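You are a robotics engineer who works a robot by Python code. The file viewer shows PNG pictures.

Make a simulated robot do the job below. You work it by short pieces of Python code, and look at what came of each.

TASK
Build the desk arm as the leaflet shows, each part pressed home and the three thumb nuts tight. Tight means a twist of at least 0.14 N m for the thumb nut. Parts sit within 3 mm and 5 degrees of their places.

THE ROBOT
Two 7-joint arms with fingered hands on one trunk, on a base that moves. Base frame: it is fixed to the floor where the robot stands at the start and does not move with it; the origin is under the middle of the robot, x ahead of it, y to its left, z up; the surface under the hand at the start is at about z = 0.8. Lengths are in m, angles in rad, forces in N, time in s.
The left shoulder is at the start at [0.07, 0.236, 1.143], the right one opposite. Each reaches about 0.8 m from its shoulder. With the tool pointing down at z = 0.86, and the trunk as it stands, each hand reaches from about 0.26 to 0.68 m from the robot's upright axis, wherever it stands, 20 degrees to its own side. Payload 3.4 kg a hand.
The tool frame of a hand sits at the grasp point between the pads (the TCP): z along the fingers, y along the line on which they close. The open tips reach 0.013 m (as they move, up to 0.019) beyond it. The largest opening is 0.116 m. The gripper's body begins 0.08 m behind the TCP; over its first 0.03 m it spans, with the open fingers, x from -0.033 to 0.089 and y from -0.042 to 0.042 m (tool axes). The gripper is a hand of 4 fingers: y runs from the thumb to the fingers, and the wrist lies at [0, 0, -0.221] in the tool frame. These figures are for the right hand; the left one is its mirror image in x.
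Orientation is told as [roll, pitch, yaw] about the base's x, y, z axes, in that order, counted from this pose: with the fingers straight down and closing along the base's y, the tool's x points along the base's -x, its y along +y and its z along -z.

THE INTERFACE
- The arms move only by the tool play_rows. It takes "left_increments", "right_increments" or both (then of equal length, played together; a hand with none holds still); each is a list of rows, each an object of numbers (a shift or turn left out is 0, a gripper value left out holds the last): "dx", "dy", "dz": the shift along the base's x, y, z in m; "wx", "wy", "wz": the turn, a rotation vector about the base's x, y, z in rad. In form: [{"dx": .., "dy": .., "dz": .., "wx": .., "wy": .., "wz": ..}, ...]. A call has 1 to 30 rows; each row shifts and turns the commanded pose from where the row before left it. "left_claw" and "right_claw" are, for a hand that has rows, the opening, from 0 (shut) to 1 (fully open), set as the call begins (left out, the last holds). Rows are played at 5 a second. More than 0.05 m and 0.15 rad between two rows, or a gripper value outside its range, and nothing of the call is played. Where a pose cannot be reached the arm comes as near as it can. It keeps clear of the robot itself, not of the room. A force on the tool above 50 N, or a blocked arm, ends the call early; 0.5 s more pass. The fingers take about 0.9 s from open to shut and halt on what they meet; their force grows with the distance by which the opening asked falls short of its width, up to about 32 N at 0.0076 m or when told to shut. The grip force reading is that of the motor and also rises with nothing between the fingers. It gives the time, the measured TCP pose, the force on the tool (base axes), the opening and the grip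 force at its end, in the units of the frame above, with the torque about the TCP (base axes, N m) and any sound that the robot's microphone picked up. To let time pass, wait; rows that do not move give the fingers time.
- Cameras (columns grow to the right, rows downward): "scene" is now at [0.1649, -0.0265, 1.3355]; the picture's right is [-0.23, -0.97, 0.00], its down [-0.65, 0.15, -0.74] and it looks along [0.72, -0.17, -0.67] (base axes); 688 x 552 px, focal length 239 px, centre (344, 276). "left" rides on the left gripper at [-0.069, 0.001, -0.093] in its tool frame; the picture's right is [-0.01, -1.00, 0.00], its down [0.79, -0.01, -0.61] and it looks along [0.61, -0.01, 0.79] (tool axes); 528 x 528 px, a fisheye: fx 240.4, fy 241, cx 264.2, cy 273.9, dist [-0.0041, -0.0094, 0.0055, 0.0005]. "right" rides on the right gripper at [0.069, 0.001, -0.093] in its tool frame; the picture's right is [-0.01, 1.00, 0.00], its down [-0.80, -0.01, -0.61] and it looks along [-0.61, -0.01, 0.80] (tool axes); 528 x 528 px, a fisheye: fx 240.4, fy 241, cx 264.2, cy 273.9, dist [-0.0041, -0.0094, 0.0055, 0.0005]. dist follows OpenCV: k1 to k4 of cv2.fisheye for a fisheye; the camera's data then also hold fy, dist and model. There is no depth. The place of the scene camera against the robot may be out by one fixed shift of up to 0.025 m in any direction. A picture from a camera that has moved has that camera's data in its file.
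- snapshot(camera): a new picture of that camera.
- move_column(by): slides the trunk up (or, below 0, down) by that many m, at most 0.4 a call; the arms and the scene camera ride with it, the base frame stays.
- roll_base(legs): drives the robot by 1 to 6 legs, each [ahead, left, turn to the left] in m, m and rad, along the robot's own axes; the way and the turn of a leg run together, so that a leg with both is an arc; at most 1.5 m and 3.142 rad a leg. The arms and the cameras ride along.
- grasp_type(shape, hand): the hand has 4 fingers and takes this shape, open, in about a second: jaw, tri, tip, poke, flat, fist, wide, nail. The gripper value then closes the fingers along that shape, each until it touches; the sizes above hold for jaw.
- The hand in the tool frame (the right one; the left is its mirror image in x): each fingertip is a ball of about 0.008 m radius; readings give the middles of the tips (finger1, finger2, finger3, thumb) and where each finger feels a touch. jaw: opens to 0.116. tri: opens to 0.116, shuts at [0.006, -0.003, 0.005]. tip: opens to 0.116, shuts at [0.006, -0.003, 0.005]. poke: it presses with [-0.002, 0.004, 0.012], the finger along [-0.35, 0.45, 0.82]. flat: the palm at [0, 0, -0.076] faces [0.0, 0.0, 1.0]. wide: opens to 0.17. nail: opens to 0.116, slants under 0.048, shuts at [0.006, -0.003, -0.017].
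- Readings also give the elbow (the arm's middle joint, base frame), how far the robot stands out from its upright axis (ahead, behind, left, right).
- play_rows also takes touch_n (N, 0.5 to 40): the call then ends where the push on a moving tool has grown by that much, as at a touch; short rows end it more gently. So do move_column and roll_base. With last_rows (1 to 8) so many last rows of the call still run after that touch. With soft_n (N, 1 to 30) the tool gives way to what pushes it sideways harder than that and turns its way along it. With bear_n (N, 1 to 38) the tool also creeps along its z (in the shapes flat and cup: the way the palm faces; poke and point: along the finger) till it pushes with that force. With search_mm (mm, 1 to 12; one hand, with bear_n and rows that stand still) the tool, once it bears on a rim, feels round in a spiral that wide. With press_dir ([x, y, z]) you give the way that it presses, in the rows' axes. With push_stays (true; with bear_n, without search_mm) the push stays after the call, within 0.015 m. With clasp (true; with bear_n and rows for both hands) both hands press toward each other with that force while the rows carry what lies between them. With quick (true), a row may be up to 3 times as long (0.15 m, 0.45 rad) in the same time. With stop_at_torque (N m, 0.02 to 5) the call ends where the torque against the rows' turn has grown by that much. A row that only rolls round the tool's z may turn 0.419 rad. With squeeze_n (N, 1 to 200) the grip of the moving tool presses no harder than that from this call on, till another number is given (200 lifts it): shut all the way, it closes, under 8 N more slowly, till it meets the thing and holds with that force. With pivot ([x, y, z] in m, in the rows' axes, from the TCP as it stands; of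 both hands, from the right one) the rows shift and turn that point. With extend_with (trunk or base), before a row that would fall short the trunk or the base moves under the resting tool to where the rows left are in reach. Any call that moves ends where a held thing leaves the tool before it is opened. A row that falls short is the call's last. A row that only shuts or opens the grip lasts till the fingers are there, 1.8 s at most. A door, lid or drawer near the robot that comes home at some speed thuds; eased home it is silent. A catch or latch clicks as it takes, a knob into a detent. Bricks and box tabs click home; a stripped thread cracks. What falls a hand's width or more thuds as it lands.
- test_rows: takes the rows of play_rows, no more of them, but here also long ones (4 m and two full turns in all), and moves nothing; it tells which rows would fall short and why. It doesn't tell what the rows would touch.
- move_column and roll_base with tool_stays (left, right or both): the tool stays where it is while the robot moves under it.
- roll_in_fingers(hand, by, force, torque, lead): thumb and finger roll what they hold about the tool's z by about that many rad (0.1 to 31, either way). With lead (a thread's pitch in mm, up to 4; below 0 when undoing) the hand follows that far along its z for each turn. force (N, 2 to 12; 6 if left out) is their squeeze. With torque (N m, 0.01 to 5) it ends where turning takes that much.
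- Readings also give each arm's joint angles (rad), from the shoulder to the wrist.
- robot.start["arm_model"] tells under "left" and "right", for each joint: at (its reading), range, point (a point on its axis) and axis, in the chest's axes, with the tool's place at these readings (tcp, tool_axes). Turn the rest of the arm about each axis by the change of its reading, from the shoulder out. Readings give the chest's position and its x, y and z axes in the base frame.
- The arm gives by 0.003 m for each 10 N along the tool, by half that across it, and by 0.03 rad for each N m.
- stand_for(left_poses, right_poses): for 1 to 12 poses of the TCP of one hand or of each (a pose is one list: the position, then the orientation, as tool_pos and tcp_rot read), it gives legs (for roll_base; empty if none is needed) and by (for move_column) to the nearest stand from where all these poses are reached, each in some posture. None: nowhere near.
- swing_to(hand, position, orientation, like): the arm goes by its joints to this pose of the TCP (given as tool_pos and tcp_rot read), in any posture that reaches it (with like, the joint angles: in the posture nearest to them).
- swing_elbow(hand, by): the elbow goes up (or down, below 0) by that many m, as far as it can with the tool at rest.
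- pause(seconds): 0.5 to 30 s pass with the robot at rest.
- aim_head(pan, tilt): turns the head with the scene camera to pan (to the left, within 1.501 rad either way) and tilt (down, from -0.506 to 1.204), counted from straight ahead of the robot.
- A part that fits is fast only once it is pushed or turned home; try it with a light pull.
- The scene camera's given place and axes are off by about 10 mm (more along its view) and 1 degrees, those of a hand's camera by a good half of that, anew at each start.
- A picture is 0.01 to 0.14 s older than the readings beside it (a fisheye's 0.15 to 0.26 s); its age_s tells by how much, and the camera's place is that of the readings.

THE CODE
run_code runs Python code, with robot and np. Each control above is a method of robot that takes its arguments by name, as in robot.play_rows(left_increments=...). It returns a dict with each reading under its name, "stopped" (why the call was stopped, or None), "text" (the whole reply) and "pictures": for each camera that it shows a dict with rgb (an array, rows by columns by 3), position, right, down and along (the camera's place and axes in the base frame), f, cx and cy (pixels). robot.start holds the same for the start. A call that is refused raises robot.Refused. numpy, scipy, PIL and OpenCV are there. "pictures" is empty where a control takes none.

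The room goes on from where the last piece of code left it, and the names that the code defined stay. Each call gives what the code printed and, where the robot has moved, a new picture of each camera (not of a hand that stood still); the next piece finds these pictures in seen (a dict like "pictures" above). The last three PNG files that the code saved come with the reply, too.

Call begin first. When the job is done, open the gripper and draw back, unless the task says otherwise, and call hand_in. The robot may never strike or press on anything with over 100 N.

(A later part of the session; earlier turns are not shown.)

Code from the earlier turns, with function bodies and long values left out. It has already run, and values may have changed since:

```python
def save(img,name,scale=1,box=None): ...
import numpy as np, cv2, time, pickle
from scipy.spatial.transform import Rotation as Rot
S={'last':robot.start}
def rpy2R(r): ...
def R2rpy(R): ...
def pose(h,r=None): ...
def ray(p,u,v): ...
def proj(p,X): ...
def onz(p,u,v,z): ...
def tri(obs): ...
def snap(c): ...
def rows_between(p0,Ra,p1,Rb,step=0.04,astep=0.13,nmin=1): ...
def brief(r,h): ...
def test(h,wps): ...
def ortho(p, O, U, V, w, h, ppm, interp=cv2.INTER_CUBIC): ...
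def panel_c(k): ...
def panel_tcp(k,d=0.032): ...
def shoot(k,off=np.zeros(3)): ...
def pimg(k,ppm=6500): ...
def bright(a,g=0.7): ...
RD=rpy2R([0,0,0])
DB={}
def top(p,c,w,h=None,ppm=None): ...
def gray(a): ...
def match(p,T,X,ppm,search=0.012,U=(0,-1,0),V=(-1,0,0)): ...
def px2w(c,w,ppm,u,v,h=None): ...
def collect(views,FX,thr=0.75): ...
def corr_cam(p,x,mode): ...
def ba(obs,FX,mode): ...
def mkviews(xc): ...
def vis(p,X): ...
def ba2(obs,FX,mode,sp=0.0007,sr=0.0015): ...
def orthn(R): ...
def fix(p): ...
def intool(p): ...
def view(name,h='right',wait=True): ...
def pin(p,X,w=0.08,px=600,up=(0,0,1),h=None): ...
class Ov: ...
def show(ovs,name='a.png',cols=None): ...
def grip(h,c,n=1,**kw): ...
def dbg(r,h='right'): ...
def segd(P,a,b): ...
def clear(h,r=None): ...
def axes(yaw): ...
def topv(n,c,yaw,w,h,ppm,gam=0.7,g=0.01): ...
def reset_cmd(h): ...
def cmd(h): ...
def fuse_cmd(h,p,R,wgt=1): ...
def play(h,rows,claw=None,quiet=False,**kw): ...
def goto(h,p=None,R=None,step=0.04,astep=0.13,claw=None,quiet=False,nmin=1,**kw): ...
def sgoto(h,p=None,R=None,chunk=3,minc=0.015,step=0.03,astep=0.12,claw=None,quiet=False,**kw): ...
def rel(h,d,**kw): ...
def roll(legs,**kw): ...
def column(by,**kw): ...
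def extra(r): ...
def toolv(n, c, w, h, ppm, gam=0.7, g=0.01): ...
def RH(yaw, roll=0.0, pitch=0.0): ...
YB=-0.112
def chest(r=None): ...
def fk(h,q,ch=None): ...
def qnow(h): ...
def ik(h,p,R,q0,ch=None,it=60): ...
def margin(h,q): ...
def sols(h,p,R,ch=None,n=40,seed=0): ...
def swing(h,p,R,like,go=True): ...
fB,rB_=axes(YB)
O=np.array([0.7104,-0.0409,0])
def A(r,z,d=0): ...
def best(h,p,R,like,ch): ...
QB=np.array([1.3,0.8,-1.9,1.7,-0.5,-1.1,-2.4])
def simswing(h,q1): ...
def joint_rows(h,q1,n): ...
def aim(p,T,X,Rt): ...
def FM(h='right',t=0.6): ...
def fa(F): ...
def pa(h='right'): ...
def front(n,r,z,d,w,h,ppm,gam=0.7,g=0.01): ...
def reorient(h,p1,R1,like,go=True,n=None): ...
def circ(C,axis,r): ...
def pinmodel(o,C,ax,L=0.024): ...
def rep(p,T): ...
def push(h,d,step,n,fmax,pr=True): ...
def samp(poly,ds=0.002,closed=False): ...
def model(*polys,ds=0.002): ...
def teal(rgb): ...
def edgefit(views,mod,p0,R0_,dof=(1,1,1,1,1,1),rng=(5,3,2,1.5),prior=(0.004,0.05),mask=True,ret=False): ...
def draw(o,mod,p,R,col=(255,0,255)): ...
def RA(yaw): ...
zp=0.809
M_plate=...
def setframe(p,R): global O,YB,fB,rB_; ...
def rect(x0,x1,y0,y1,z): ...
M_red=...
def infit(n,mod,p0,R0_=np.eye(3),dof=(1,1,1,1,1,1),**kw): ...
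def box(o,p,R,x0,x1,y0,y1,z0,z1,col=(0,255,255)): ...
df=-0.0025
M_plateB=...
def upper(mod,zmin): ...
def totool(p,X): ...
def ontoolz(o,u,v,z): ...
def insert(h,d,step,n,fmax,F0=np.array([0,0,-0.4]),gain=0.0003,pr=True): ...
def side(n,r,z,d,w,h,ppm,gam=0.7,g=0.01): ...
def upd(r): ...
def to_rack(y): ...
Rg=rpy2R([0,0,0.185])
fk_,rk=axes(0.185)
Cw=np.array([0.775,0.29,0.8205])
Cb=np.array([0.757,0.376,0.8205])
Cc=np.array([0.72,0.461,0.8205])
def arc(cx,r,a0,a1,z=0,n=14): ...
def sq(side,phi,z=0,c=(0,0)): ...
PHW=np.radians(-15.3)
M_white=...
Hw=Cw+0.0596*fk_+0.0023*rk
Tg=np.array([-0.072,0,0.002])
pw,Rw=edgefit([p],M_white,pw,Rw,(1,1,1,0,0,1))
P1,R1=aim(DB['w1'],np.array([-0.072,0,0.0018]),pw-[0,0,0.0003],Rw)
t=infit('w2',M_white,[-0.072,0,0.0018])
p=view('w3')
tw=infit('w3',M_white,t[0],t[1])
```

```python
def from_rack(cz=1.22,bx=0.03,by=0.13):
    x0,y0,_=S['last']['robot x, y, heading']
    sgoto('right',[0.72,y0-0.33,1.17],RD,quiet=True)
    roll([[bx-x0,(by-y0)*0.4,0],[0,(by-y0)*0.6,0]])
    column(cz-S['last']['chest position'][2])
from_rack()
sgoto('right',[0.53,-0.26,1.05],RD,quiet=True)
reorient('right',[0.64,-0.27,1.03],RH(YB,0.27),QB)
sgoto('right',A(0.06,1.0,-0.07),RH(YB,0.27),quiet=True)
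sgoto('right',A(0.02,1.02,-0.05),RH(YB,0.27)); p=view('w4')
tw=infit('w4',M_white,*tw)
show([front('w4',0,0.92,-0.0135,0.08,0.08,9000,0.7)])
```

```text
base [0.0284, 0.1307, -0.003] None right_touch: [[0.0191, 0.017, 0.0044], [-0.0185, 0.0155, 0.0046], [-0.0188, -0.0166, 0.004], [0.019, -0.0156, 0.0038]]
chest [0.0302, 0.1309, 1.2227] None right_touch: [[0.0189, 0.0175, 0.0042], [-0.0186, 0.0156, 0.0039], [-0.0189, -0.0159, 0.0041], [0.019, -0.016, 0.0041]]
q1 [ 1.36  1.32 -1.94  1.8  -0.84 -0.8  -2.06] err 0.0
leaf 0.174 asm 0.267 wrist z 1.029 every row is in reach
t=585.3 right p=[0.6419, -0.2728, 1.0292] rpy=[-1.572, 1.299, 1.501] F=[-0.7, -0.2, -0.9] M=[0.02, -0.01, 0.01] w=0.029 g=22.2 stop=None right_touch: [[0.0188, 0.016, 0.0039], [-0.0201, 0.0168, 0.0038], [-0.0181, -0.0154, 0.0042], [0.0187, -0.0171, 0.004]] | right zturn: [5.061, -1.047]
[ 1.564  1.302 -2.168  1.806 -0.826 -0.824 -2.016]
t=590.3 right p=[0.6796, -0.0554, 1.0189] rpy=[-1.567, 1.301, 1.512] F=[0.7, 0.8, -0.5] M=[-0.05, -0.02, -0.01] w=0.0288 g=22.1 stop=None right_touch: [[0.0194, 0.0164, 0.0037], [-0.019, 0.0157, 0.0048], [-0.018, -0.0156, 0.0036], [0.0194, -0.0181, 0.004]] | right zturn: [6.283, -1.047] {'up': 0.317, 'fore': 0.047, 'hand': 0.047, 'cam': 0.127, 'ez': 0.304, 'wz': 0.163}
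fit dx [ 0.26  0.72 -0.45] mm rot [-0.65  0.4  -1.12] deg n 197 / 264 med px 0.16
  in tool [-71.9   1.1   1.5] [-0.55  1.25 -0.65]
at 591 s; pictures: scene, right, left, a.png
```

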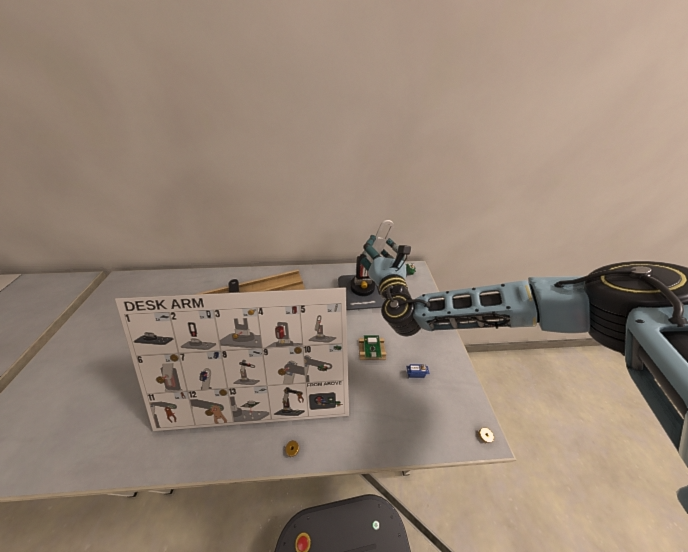

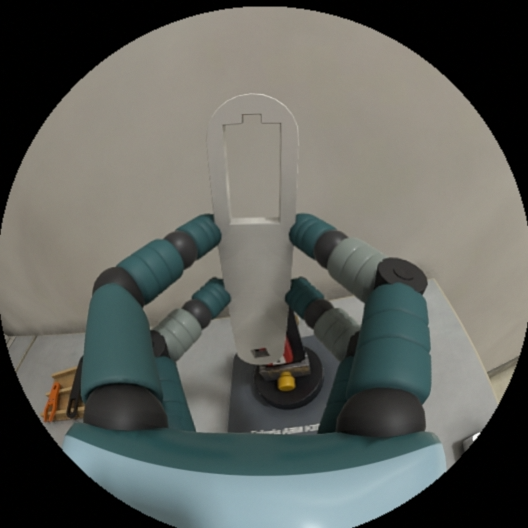

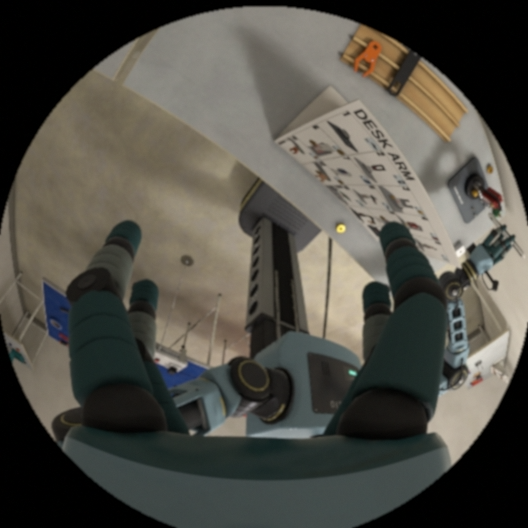

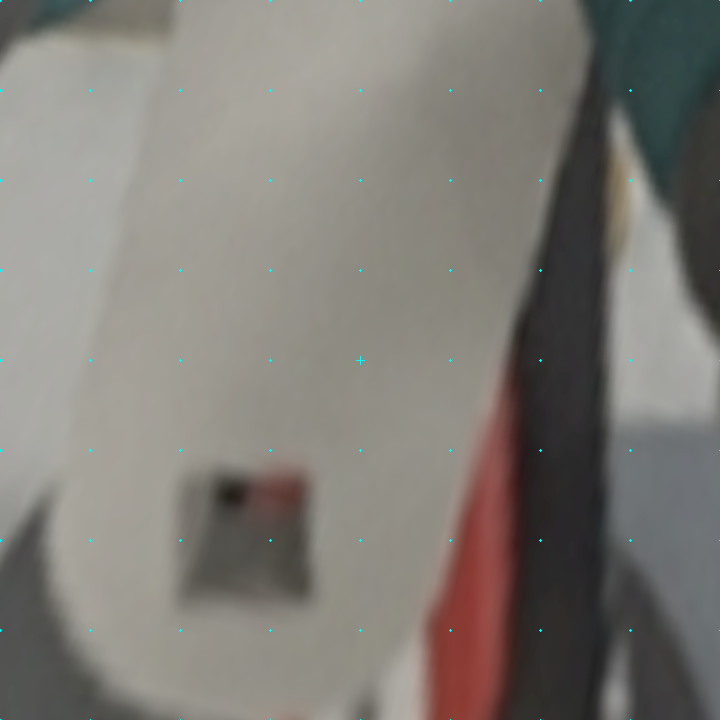

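```python
def toolpose(Xp,Rp,t):
    """tool pose that puts the held part (pose t in tool) at Xp,Rp"""
    R=Rp@t[1].T; return np.asarray(Xp)-R@t[0],R
def aimpart(p,t,Xp,Rp): return aim(p,t[0],Xp,Rp@t[1].T)
def inworld(p,t): return p['fp']+p['fR']@t[0],p['fR']@t[1]
def desc(X,R):
    d=X-O;e=Rot.from_matrix(RH(YB).T@R).as_euler('ZYX')
    return f"r={d@rB_*1000:.1f} d={d@fB*1000:.1f} z={d[2]*1000:.1f} roll={np.degrees(e[0]):.2f} pitch_up={np.degrees(e[1]):.2f} yaw_left={np.degrees(e[2]):.2f}"
Xr,Rred=A(0.001,0.900,-0.013),RH(YB,0,0.026)
for n in [['s9'],['s10'],['s9','s10'],['t3']]:
    X_,R_=edgefit([DB[k] for k in n],M_red,Xr,Rred,(1,1,1,0,0,1)); print(desc(X_,R_))
P1,R1=toolpose(A(0.042,0.918,-0.043),RH(YB,0,0.026)@Rot.from_euler('z',-PHW).as_matrix(),tw)
sgoto('right',P1,R1); p=view('w5')
tw=infit('w5',M_white,*tw)
X_,R_=edgefit([p],M_red,Xr,Rred,(1,1,1,0,0,1)); print(desc(X_,R_))
def shaftmodel(o,X,R,xs=0.0182,h=(0.0005,0.0065,0.0175),side_=0.010):
    for z in h[:2]: o.line(X+np.array(sq(side_,0,-z,(xs,0)))@R.T,(0,255,255))
    o.line(circ(X+R@[xs,0,-h[2]],R[:,2],0.0025),(0,255,0)); return o
o=shaftmodel(draw(pin(p,A(0.015,0.912,-0.02),0.1,900),M_red,X_,R_),X_,R_); draw(o,M_white,*inworld(p,tw),(255,255,0))
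o2=shaftmodel(draw(pin(DB['s10'],A(0,0.91,-0.02),0.06,700),M_red,Xr,Rred),Xr,Rred)
show([o,o2])
```

```text
fit dx [ 1.74  0.43 -2.73] mm rot [ 0.    0.   -0.03] deg n 157 / 157 med px 0.33
r=1.4 d=-15.7 z=901.8 roll=-0.03 pitch_up=-1.49 yaw_left=0.00
fit dx [ 0.32 -6.21  2.41] mm rot [0.   0.   0.45] deg n 134 / 157 med px 0.17
r=-5.2 d=-10.6 z=900.3 roll=0.45 pitch_up=-1.49 yaw_left=-0.01
fit dx [ 0.93  0.23 -0.45] mm rot [0.   0.   0.18] deg n 310 / 314 med px 0.42
r=1.2 d=-13.4 z=900.9 roll=0.18 pitch_up=-1.49 yaw_left=-0.00
fit dx [ 1.1  -0.15  1.11] mm rot [0.   0.   0.27] deg n 157 / 157 med px 0.41
r=0.9 d=-11.9 z=901.1 roll=0.27 pitch_up=-1.49 yaw_left=-0.01
t=591.8 right p=[0.6851, -0.0963, 0.9883] rpy=[-1.411, 1.287, 1.672] F=[0.2, -1.0, 0.1] M=[0.0, -0.01, -0.01] w=0.0287 g=22.1 stop=None right_touch: [[0.0194, 0.0162, 0.0043], [-0.0191, 0.0155, 0.0044], [-0.018, -0.0156, 0.0037], [0.0197, -0.0175, 0.0041]] | right zturn: [6.283, -1.047] {'up': 0.332, 'fore': 0.09, 'hand': 0.09, 'cam': 0.168, 'ez': 0.297, 'wz': 0.142}
fit dx [ 0.08 -0.04 -0.13] mm rot [ 0.94 -0.28  0.18] deg n 209 / 264 med px 0.19
  in tool [-71.8   1.    1.4] [ 0.39  0.96 -0.48]
fit dx [-0.75 -1.53  1.83] mm rot [0.   0.   0.04] deg n 125 / 157 med px 0.25
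r=-0.5 d=-11.2 z=899.2 roll=0.04 pitch_up=-1.49 yaw_left=-0.00
at 592 s; pictures: scene, right, a.png
```

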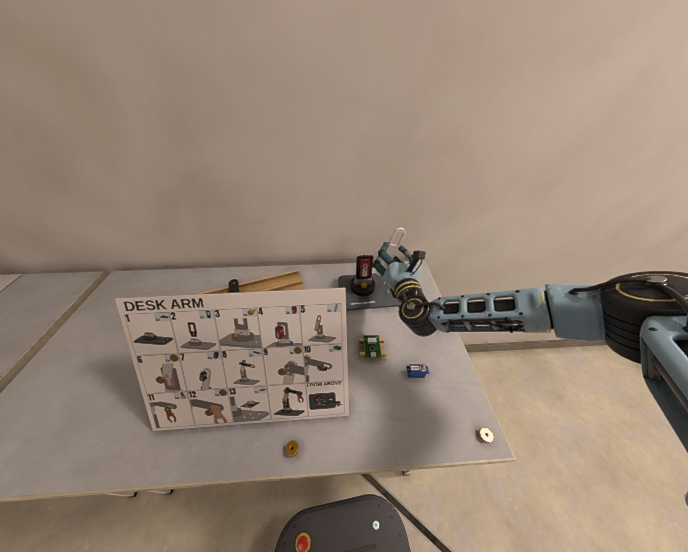

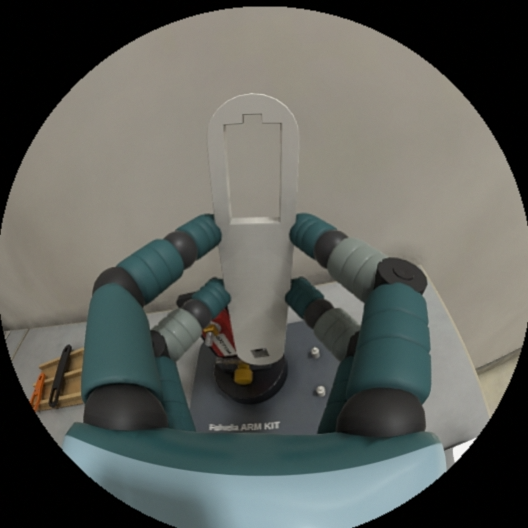

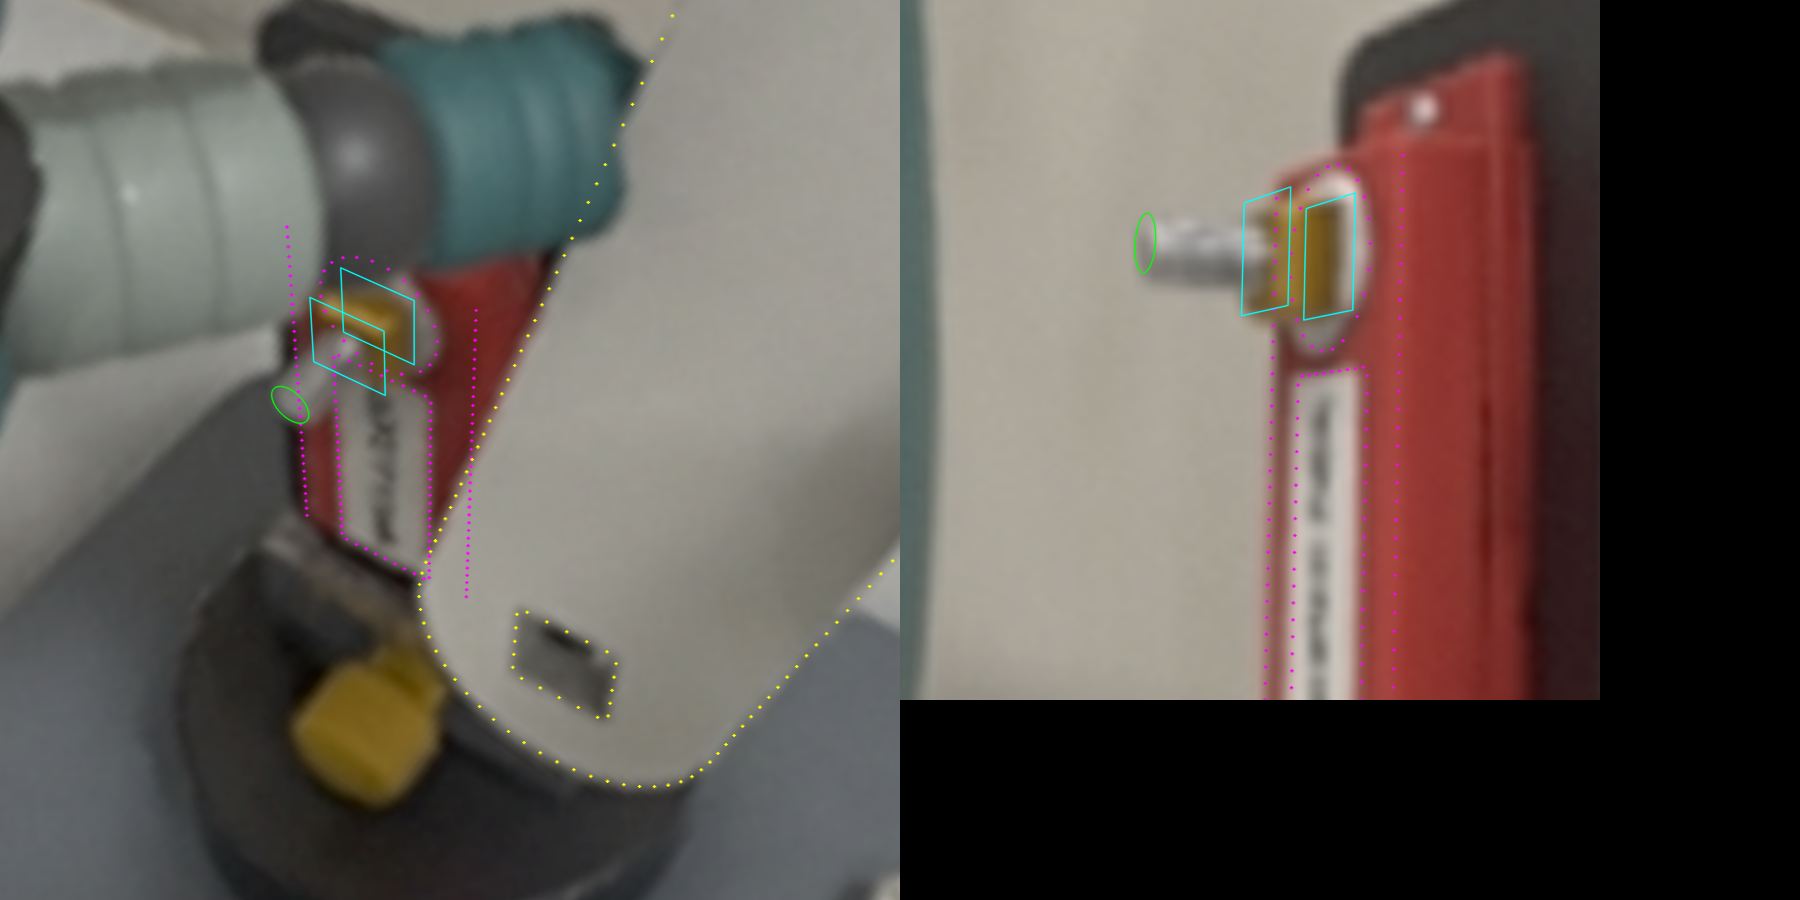

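```python
X_,R_=edgefit([p],M_red,A(0.0005,0.9005,-0.013),Rred,(1,1,0,0,0,1)); print(desc(X_,R_))
Rlink=RH(YB,0,0.026)@Rot.from_euler('z',-PHW).as_matrix()
P1,R1=aimpart(p,tw,A(0.0003,0.9194,-0.040),Rlink)
goto('right',P1,R1,step=0.01,quiet=True); p=view('w6'); tw=infit('w6',M_white,*tw); print(desc(*inworld(p,tw)))
r=rel('right',0.0135*Rred[:,2],step=0.001,touch_n=2); print(fa(FM()))
p=view('w7'); tw=infit('w7',M_white,*tw); print(desc(*inworld(p,tw)))
ovs=[]
for n in ['w6','w7']:
    o=shaftmodel(pin(DB[n],A(0.0,0.918,-0.028),0.05,700),A(0.0003,0.9005,-0.013),Rred); draw(o,M_white,*inworld(DB[n],tw),(255,255,0));ovs.append(o)
show(ovs)
```

```text
fit dx [1.15 0.28 0.  ] mm rot [ 0.    0.   -0.46] deg n 127 / 157 med px 0.32
r=0.8 d=-13.0 z=901.7 roll=-0.46 pitch_up=-1.49 yaw_left=0.01
fit dx [-0.01  0.01 -0.02] mm rot [0.03 0.03 0.01] deg n 209 / 264 med px 0.18
  in tool [-71.8   1.1   1.4] [ 0.42  1.   -0.48]
r=0.6 d=-39.6 z=918.8 roll=15.08 pitch_up=-1.56 yaw_left=-0.33
t=597.4 right p=[0.705, -0.058, 0.9874] rpy=[-1.399, 1.295, 1.668] F=[-0.3, -0.5, 0.4] M=[0.02, 0.02, -0.04] w=0.0287 g=22.0 stop=None right_touch: [[0.0191, 0.0163, 0.0041], [-0.0187, 0.0161, 0.0043], [-0.0175, -0.0164, 0.0041], [0.0195, -0.0169, 0.0039]] | right zturn: [6.283, -1.047]
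[-0.1 -0.2 -0.3]
fit dx [ 0.02  0.05 -0.1 ] mm rot [ 0.41 -0.03  0.12] deg n 209 / 264 med px 0.19
  in tool [-71.8   1.1   1.3] [ 0.83  0.96 -0.36]
r=2.3 d=-26.2 z=918.2 roll=15.21 pitch_up=-1.61 yaw_left=0.08
at 598 s; pictures: scene, right, a.png
```

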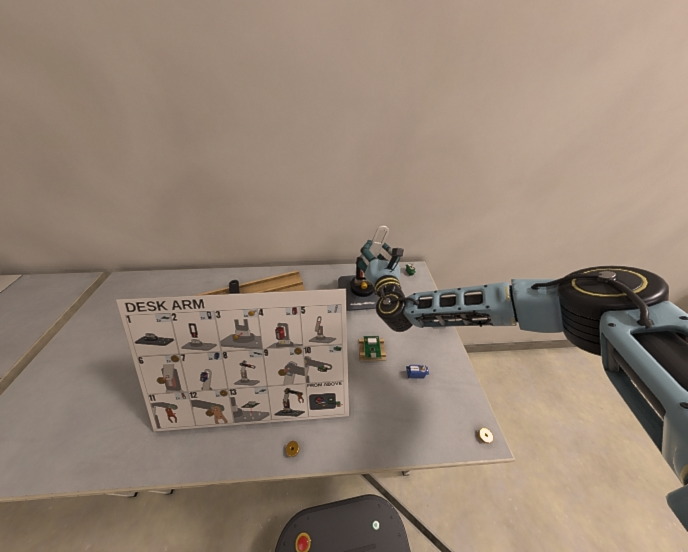

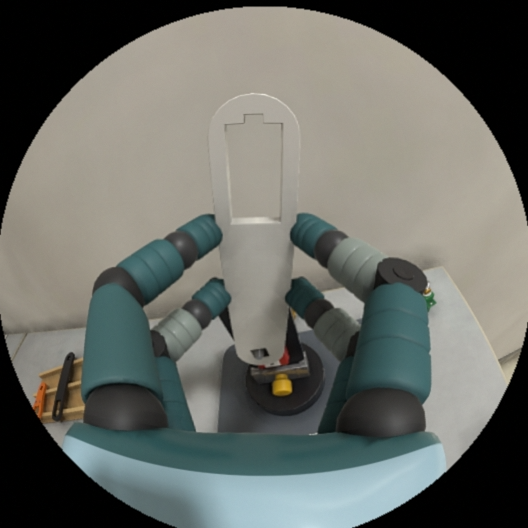

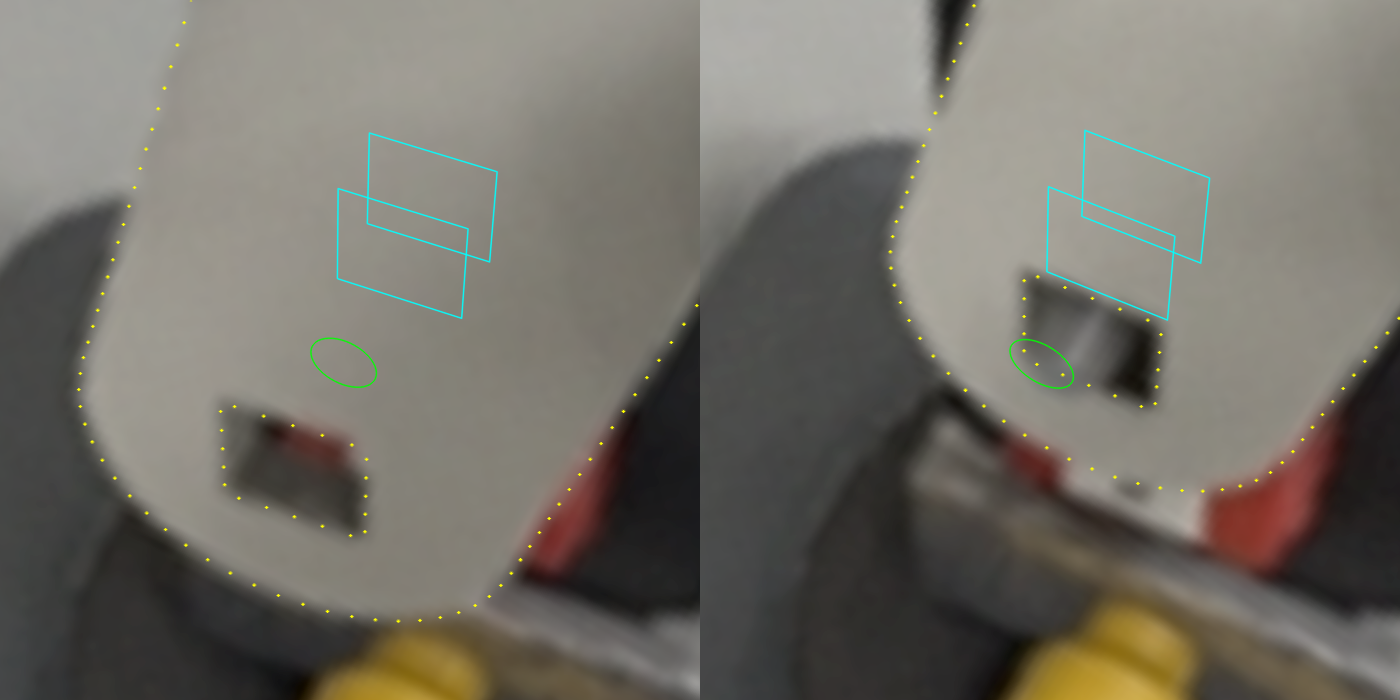

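```python
rel('right',-0.0004*rB_+[0,0,0.0004],quiet=True)
r=insert('right',Rred[:,2],0.001,14,4,F0=np.array([0,0,-0.3]))
p=view('w8'); tw=infit('w8',M_white,*tw); print(desc(*inworld(p,tw)))
o=shaftmodel(pin(p,A(0.0,0.918,-0.022),0.05,700),A(0.0003,0.9005,-0.013),Rred); draw(o,M_white,*inworld(p,tw),(255,255,0))
show([o,pin(p,A(0.0,0.918,-0.022),0.05,700)])
```

```text
0 [ 0.0184 -0.0237  0.9881] [ 0.2 -0.  -0.1] [-0.03, -0.03, -0.05]  
1 [ 0.0192 -0.0233  0.9889] [-0.2  0.1 -0. ] [0.01, 0.02, 0.02]  
2 [ 0.0188 -0.021   0.989 ] [-0.4 -0.2 -1. ] [-0.03, 0.05, 0.03]  
3 [ 0.0196 -0.0196  0.9881] [-0.4 -1.2 -1.4] [-0.04, 0.03, 0.01]  
4 [ 0.019  -0.0189  0.9871] [-0.4 -1.3 -0.6] [-0.04, 0.11, 0.0]  
5 [ 0.0191 -0.0185  0.987 ] [ 0.  -1.9 -1.2] [0.01, 0.14, 0.01]  
6 [ 0.0169 -0.0188  0.9877] [ 0.1 -0.5 -0.7] [-0.06, 0.03, 0.0]  
7 [ 0.0186 -0.0164  0.9874] [ 0.1 -0.5 -1.1] [0.0, 0.06, -0.01]  
8 [ 0.0187 -0.0154  0.9873] [-0.  -1.6 -1.2] [0.02, 0.07, 0.02]  
9 [ 0.0196 -0.0155  0.9854] [-0.4 -1.5  0.5] [0.01, 0.1, 0.02]  
10 [ 0.0189 -0.0138  0.9868] [-0.2 -2.6 -0.4] [0.01, 0.16, 0.04]  
>>> t 609.9 heard: snap
11 [ 0.0191 -0.0135  0.9867] [-1.  -4.1  0.4] [0.05, 0.13, 0.01] ['heard: snap'] 
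fit dx [ 0.14 -0.26 -2.33] mm rot [ 0.14 -1.78  0.32] deg n 221 / 264 med px 0.23
  in tool [-71.7   0.9  -1.1] [ 0.96 -0.82 -0.05]
r=1.0 d=-18.0 z=917.9 roll=15.61 pitch_up=-3.58 yaw_left=0.22
at 610 s; pictures: scene, right, a.png
```

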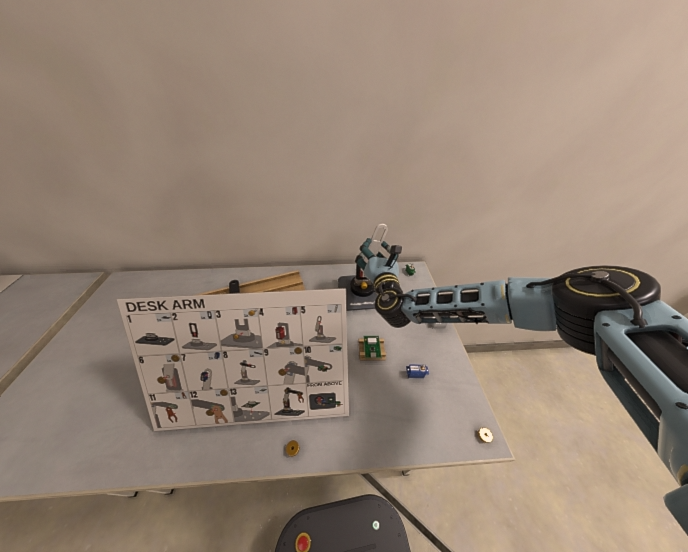

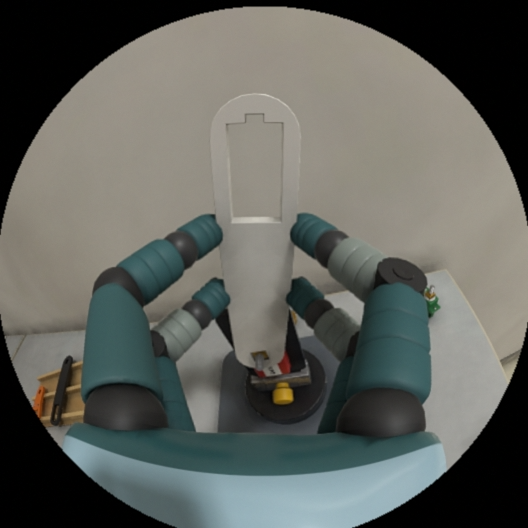

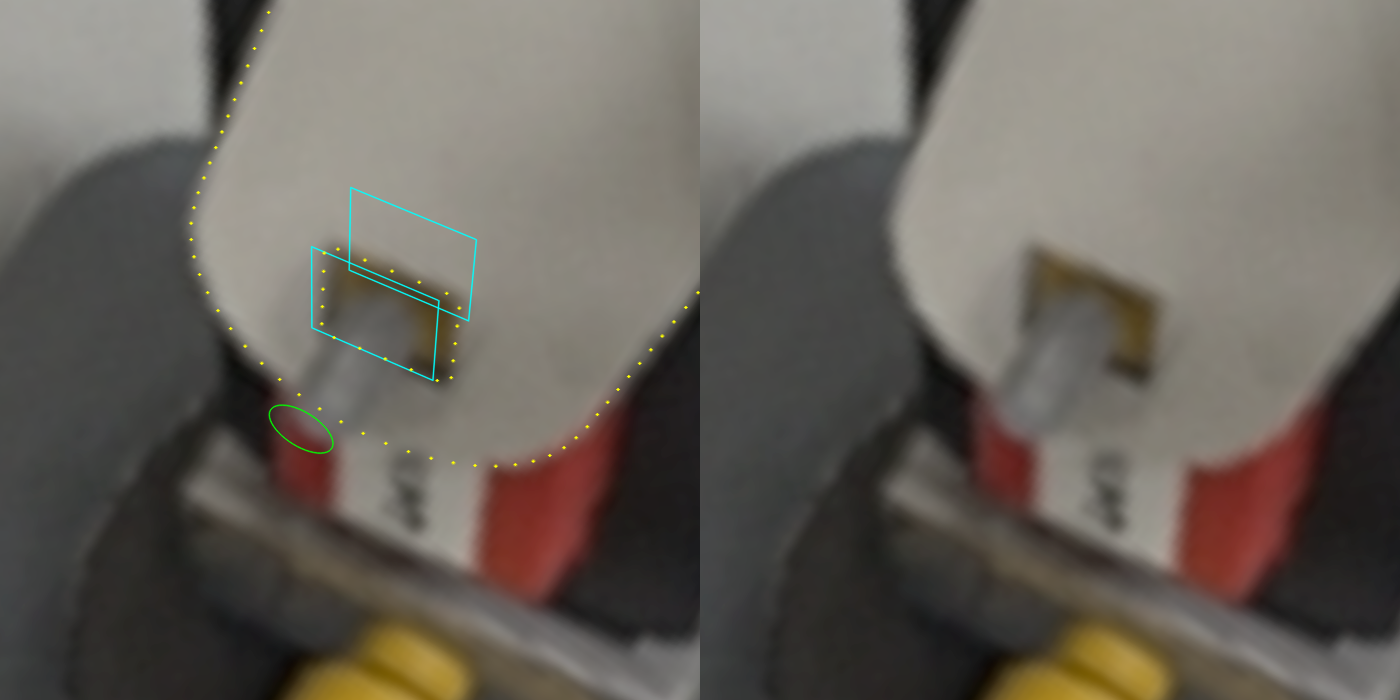

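```python
rel('right',-0.002*fB,quiet=True); print(fa(FM()))
grip('right',0.45,n=2,quiet=True)
goto('right',cmd('right')[0]-0.035*fB,step=0.01,quiet=True)
sgoto('right',A(0.015,0.95,-0.065),RH(YB),claw=1.0,quiet=True); view('x1')
Xw,Rw=edgefit([DB['x1']],M_white,A(0.001,0.9185,-0.0185),Rlink,(1,1,1,0,1,1),rng=(5,3,2,1.5)); print(desc(Xw,Rw))
sgoto('right',A(0.07,0.96,-0.07),RH(YB,0.8),quiet=True,chunk=4,claw=0.5)
sgoto('right',A(0.12,0.96,-0.0),RH(YB,np.pi/2),quiet=True); view('x2')
Xw,Rw=edgefit([DB['x1'],DB['x2']],M_white,Xw,Rw); print(desc(Xw,Rw))
show([draw(front('x1',0.015,0.955,-0.018,0.1,0.24,3600,0.8),M_white,Xw,Rw),draw(side('x2',0.015,0.955,-0.01,0.12,0.24,3600,0.8),M_white,Xw,Rw)])
```

```text
[-0.3 -2.8 -1.4]
fit dx [-0.52 -0.21 -2.66] mm rot [0.   1.57 0.16] deg n 220 / 264 med px 0.13
r=0.7 d=-21.2 z=918.1 roll=15.45 pitch_up=0.13 yaw_left=-0.39
fit dx [-0.14  0.02 -1.32] mm rot [ 1.05 -0.01 -0.05] deg n 368 / 528 med px 0.18
r=0.6 d=-22.5 z=918.0 roll=15.39 pitch_up=0.12 yaw_left=0.66
at 622 s; pictures: scene, right, a.png
```

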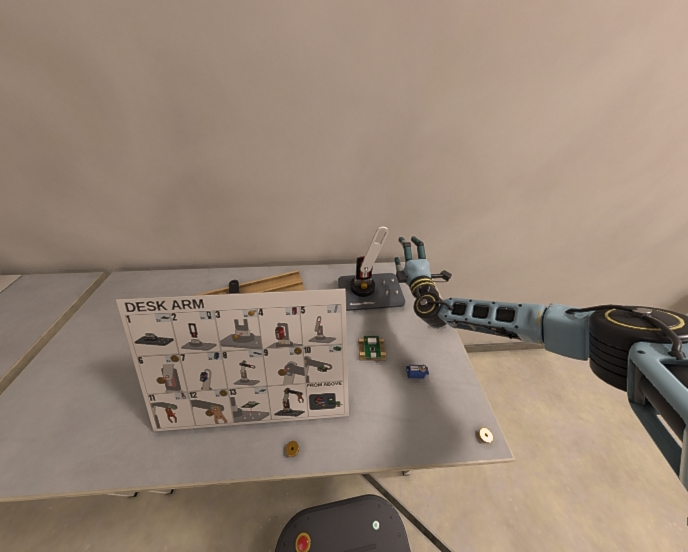

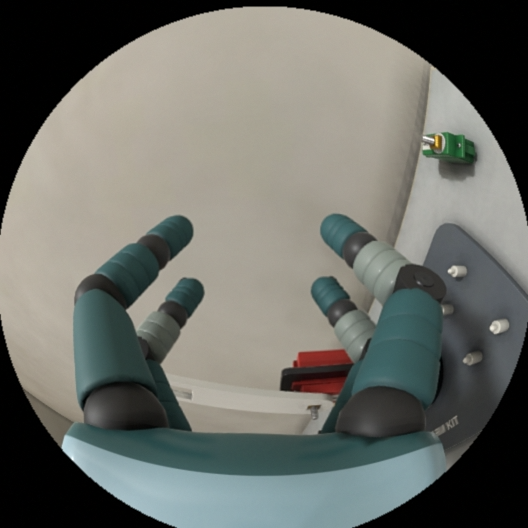

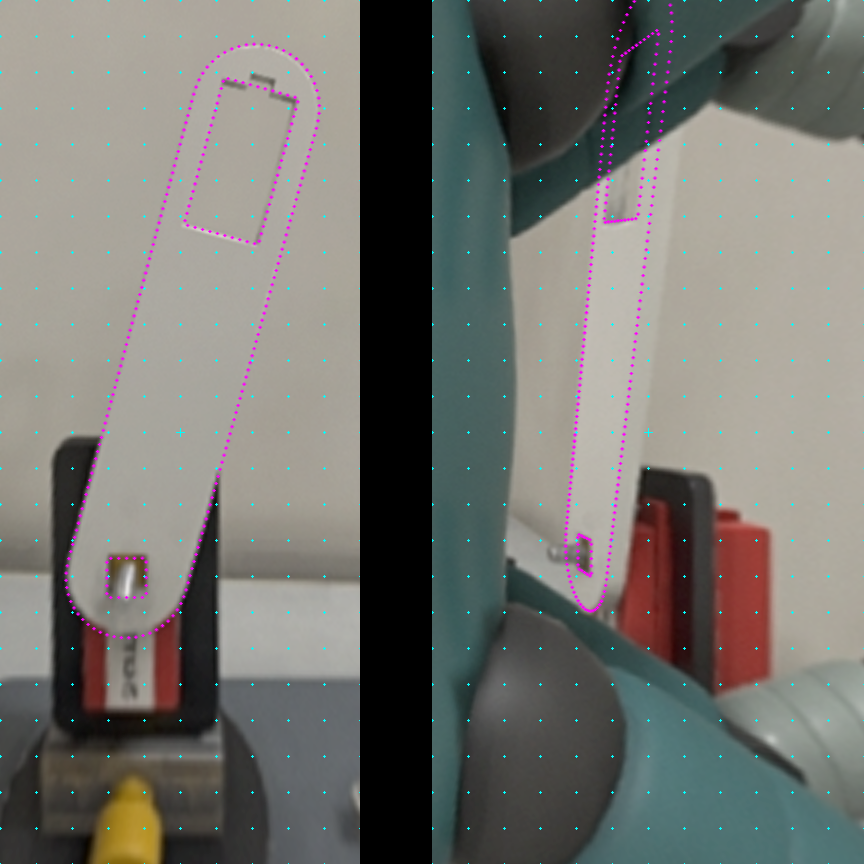

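```python
ASM=np.array([A(0,z) for z in np.arange(0.83,0.95,0.02)]+[Xw+Rw@[s,0,0] for s in np.arange(0,0.15,0.02)])
for n,uvs in [('v2',[(528-1-815/2,528-1-656/2),(528-1-1020/2,528-1-648/2)]),('b1',[(528-1-935/2,528-1-676/2),(528-1-1030/2,528-1-660/2)])]:
    print(n,[onz(DB[n],u,v,0.0) for u,v in uvs])
ovs=[topv(n,[0.8,-0.7,0.0],0,1.2,0.6,700,0.8,0.1) for n in ['v2','c2']]
ovs2=[topv(n,[0.83,-0.1,0.801],0,0.42,0.2,2000,0.8,0.02) for n in ['b2','b5']]
show(ovs+ovs2,cols=2)
```

```text
v2 [array([ 0.7819, -0.841 ,  0.    ]), array([ 0.6605, -1.7581,  0.    ])]
b1 [array([ 0.7742, -1.184 ,  0.    ]), array([ 0.7174, -1.7266,  0.    ])]
at 622 s; pictures: a.png
```

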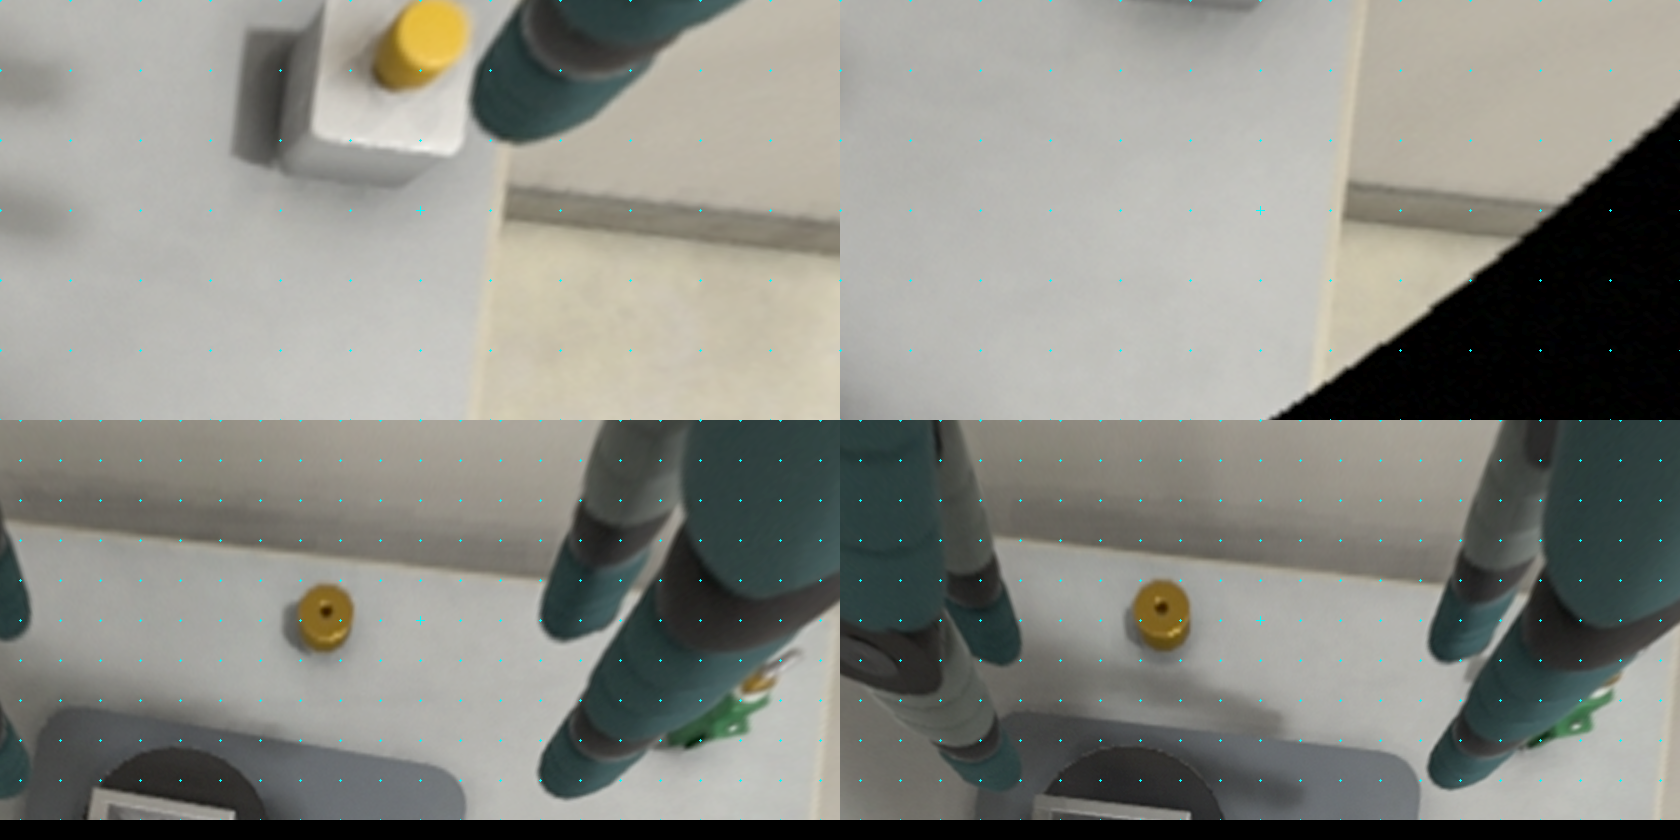

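```python
ovs=[Ov(intool(DB[n]),[0.019,0,-0.03],[0,1,0],[0,0,-1],0.17,0.11,4000,0.6).grid() for n in ['r4','nail0.3']]
show(ovs)
ovs=[pin(DB[n],[0.824,-0.052,0.808],0.05,400) for n in ['b3','i4','q2','b5']]
show(ovs,'b.png')
```

```text
at 622 s; pictures: a.png, b.png
```

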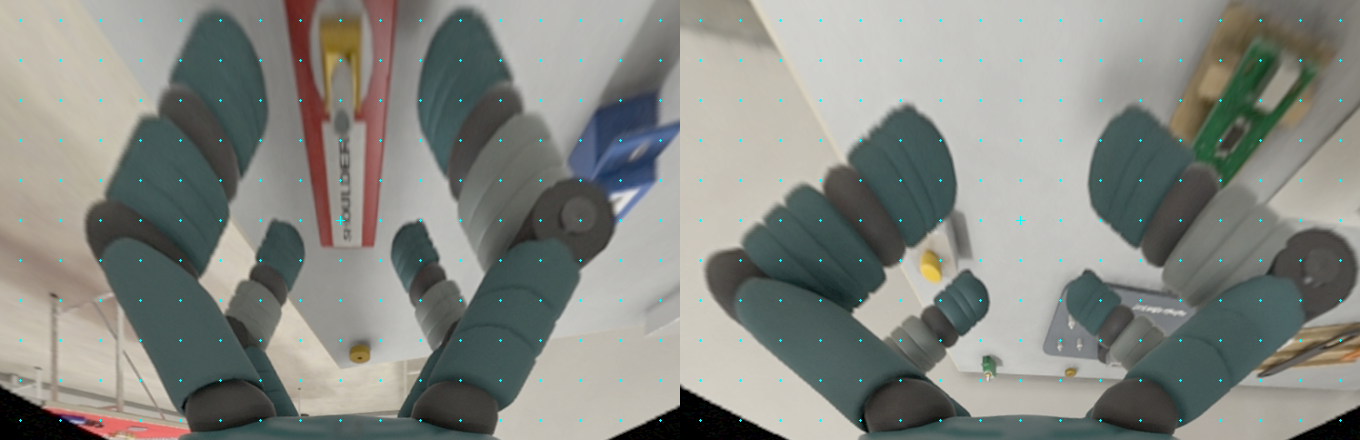

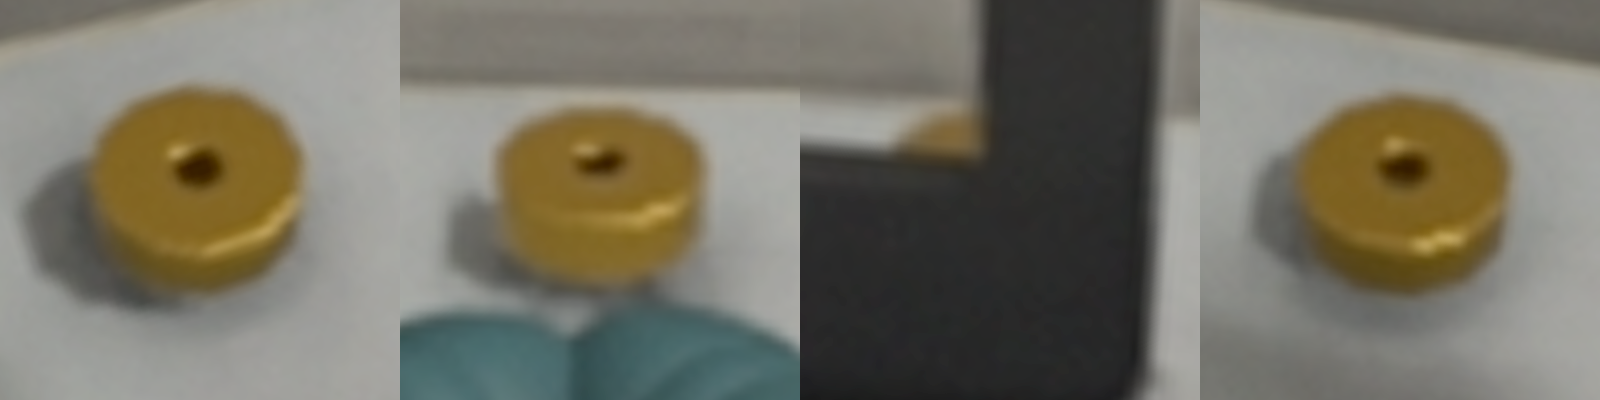

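```python
sgoto('right',A(0.11,0.95,-0.075),RH(YB,np.pi/2),quiet=True,claw=0.62)
sgoto('right',A(0.03,0.91,-0.075),RH(YB,0.3),quiet=True,chunk=4)
sgoto('right',A(0.001,0.899,-0.05),RH(YB),quiet=True)
p=view('y1')
M_postlow=model([[-0.0256,df,0.862],[-0.0256,df,0.936]],[[0.0256,df,0.862],[0.0256,df,0.936]],[[-0.058,0.0627,zp],[0.108,0.0627,zp]],[[-0.018,-df,0.9432],[-0.013,-df,0.9432]],ds=0.0015)
pp,RR=edgefit([p],M_postlow,O,RA(YB),(1,1,1,0,0,0))
P1,R1=aim(p,[0,0,0.0045],pp+[0,0,0.899]-0.0005*fB,RH(YB))
goto('right',P1,R1,step=0.005,touch_n=3)
r=grip('right',0.0,n=3,squeeze_n=30); print(r['right_fingertips']); view('y2')
```

```text
fit dx [ 0.94 -1.09  1.88] mm rot [0. 0. 0.] deg n 162 / 212 med px 0.07
t=630.8 right p=[0.7245, -0.0398, 0.8995] rpy=[1.83, 1.572, -1.38] F=[0.6, -0.6, 0.1] M=[-0.02, -0.02, 0.01] w=0.0713 g=0.0 stop=None right zturn: [5.76, -0.873]
t=632.6 right p=[0.7246, -0.0397, 0.8998] rpy=[2.279, 1.57, -0.931] F=[0.8, 0.2, -0.6] M=[0.02, 0.0, -0.04] w=0.0459 g=30.2 stop=None left_mean force: [0.17, 0.18, 0.12] | right_mean force: [0.35, 0.06, 0.04] | right_touch: [[0.0193, 0.0262, 0.0039], [-0.0194, 0.0256, 0.0051], [-0.0188, -0.0266, 0.0032], [0.0195, -0.0252, 0.0037]] | right zturn: [5.76, -0.873]
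[[0.0191, 0.031, 0.0042], [-0.0191, 0.031, 0.0052], [-0.019, -0.0299, 0.0045], [0.0198, -0.0297, 0.0042]]
at 633 s; pictures: scene, right
```

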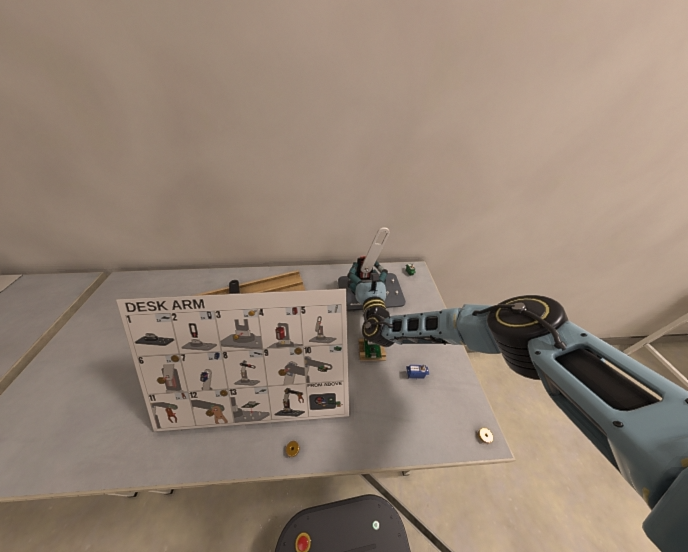

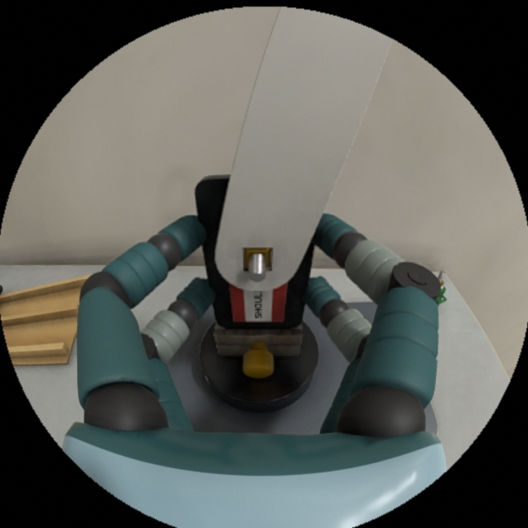

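```python
r=push('right',[0,0,1],0.0015,5,6)
r=push('right',-fB,0.003,6,14); print(extra(r)); view('y3')
```

```text
0 [ 0.0002 -0.005   0.9013] [-0.2  0.4 -1.5] [0.0, -0.02, -0.03] [] 
1 [ 0.0004 -0.0056  0.9021] [ 0.2  0.4 -2.8] [0.0, 0.04, 0.01] [] 
2 [ 0.0005 -0.0052  0.9026] [-0.6 -0.1 -7.7] [0.03, 0.05, -0.05] [] 
0 [ 0.0007 -0.0063  0.9027] [ -1.4   2.8 -10.3] [0.06, -0.03, -0.01] [] 
1 [-0.0005 -0.0099  0.9031] [ -2.2   4.6 -12.2] [0.09, -0.09, 0.06] [] 
2 [ 0.0003 -0.0107  0.9031] [ -0.6   6.3 -11. ] [0.04, -0.11, 0.11] [] 
3 [ 0.0006 -0.0142  0.9035] [ -1.5   6.3 -10.6] [0.04, -0.1, 0.15] [] 
4 [ 0.0017 -0.0168  0.9045] [ -1.3   5.5 -11.2] [0.05, -0.09, 0.18] [] 
5 [ 0.0012 -0.0211  0.9036] [ -0.7   5.6 -11. ] [0.03, -0.06, 0.18] [] 
left_mean force: [-0.69, -0.15, 0.46] | right_mean force: [5.66, 0.28, -10.96] | right_touch: [[0.0192, 0.0258, 0.0043], [-0.0194, 0.0261, 0.004], [-0.0198, -0.0262, 0.0039], [0.018, -0.0247, 0.0034]] | right zturn: [5.76, -0.873]
at 640 s; pictures: scene, right
```

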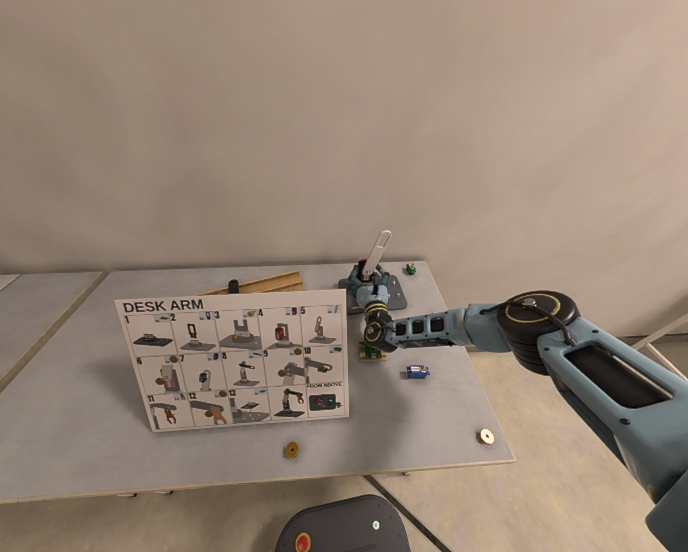

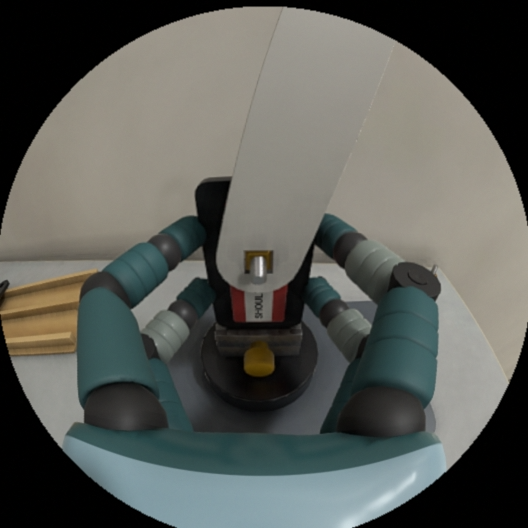

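```python
r=push('right',-fB,0.0065,6,14)
rel('right',0.0015*fB+[0,0,-0.004],step=0.002,quiet=True); print(fa(FM()))
rel('right',[0,0,-0.0015],step=0.002,quiet=True); print(fa(FM()))
grip('right',0.62,n=2,quiet=True)
goto('right',cmd('right')[0]-0.05*fB+[0,0,0.005],step=0.01,quiet=True)
sgoto('right',cmd('right')[0]+0.03*rB_+[0,0,0.03],RH(YB,0,0.15),claw=1.0); p=view('y4')
pp,RR=edgefit([p],M_plateB,O-0.053*fB,RA(YB),(1,1,0,0,0,1),rng=(8,5,3,2,1.5),prior=(0.01,0.1))
show([draw(topv('y4',pp+[0,0,0.809]+0.025*rB_,YB,0.25,0.2,3000,g=0),M_plate,pp,RR)])
```

```text
0 [ 0.0013 -0.0262  0.9021] [ -1.    5.8 -11.2] [0.05, -0.04, 0.2] [] 
1 [ 0.0014 -0.0351  0.9026] [ -0.7   6.2 -11.1] [0.03, -0.02, 0.2] [] 
2 [ 0.0019 -0.0403  0.9017] [ -0.1   5.6 -11.2] [0.03, -0.05, 0.18] [] 
3 [ 0.0018 -0.0479  0.9017] [ -0.1   5.6 -11.4] [0.0, -0.01, 0.21] [] 
4 [ 0.0012 -0.0527  0.903 ] [ -0.8   5.2 -11.1] [0.02, -0.03, 0.18] [] 
5 [ 0.0009 -0.0595  0.9039] [ -0.5   6.  -11.7] [0.05, -0.01, 0.19] [] 
[-0.3  2.5  0.9]
[-0.3  2.5  3.4]
t=652.4 right p=[0.6173, -0.0629, 0.9348] rpy=[0.014, 1.42, 3.088] F=[0.0, -0.2, 0.3] M=[0.01, 0.01, 0.0] w=0.1155 g=0.1 stop=None right zturn: [6.283, -0.698] {'up': 0.319, 'fore': 0.063, 'hand': 0.058, 'cam': 0.104, 'ez': 0.28, 'wz': 0.112}
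fit dx [1.99 1.82 0.  ] mm rot [0.   0.   1.84] deg n 91 / 125 med px 0.17
at 653 s; pictures: scene, right, a.png
```

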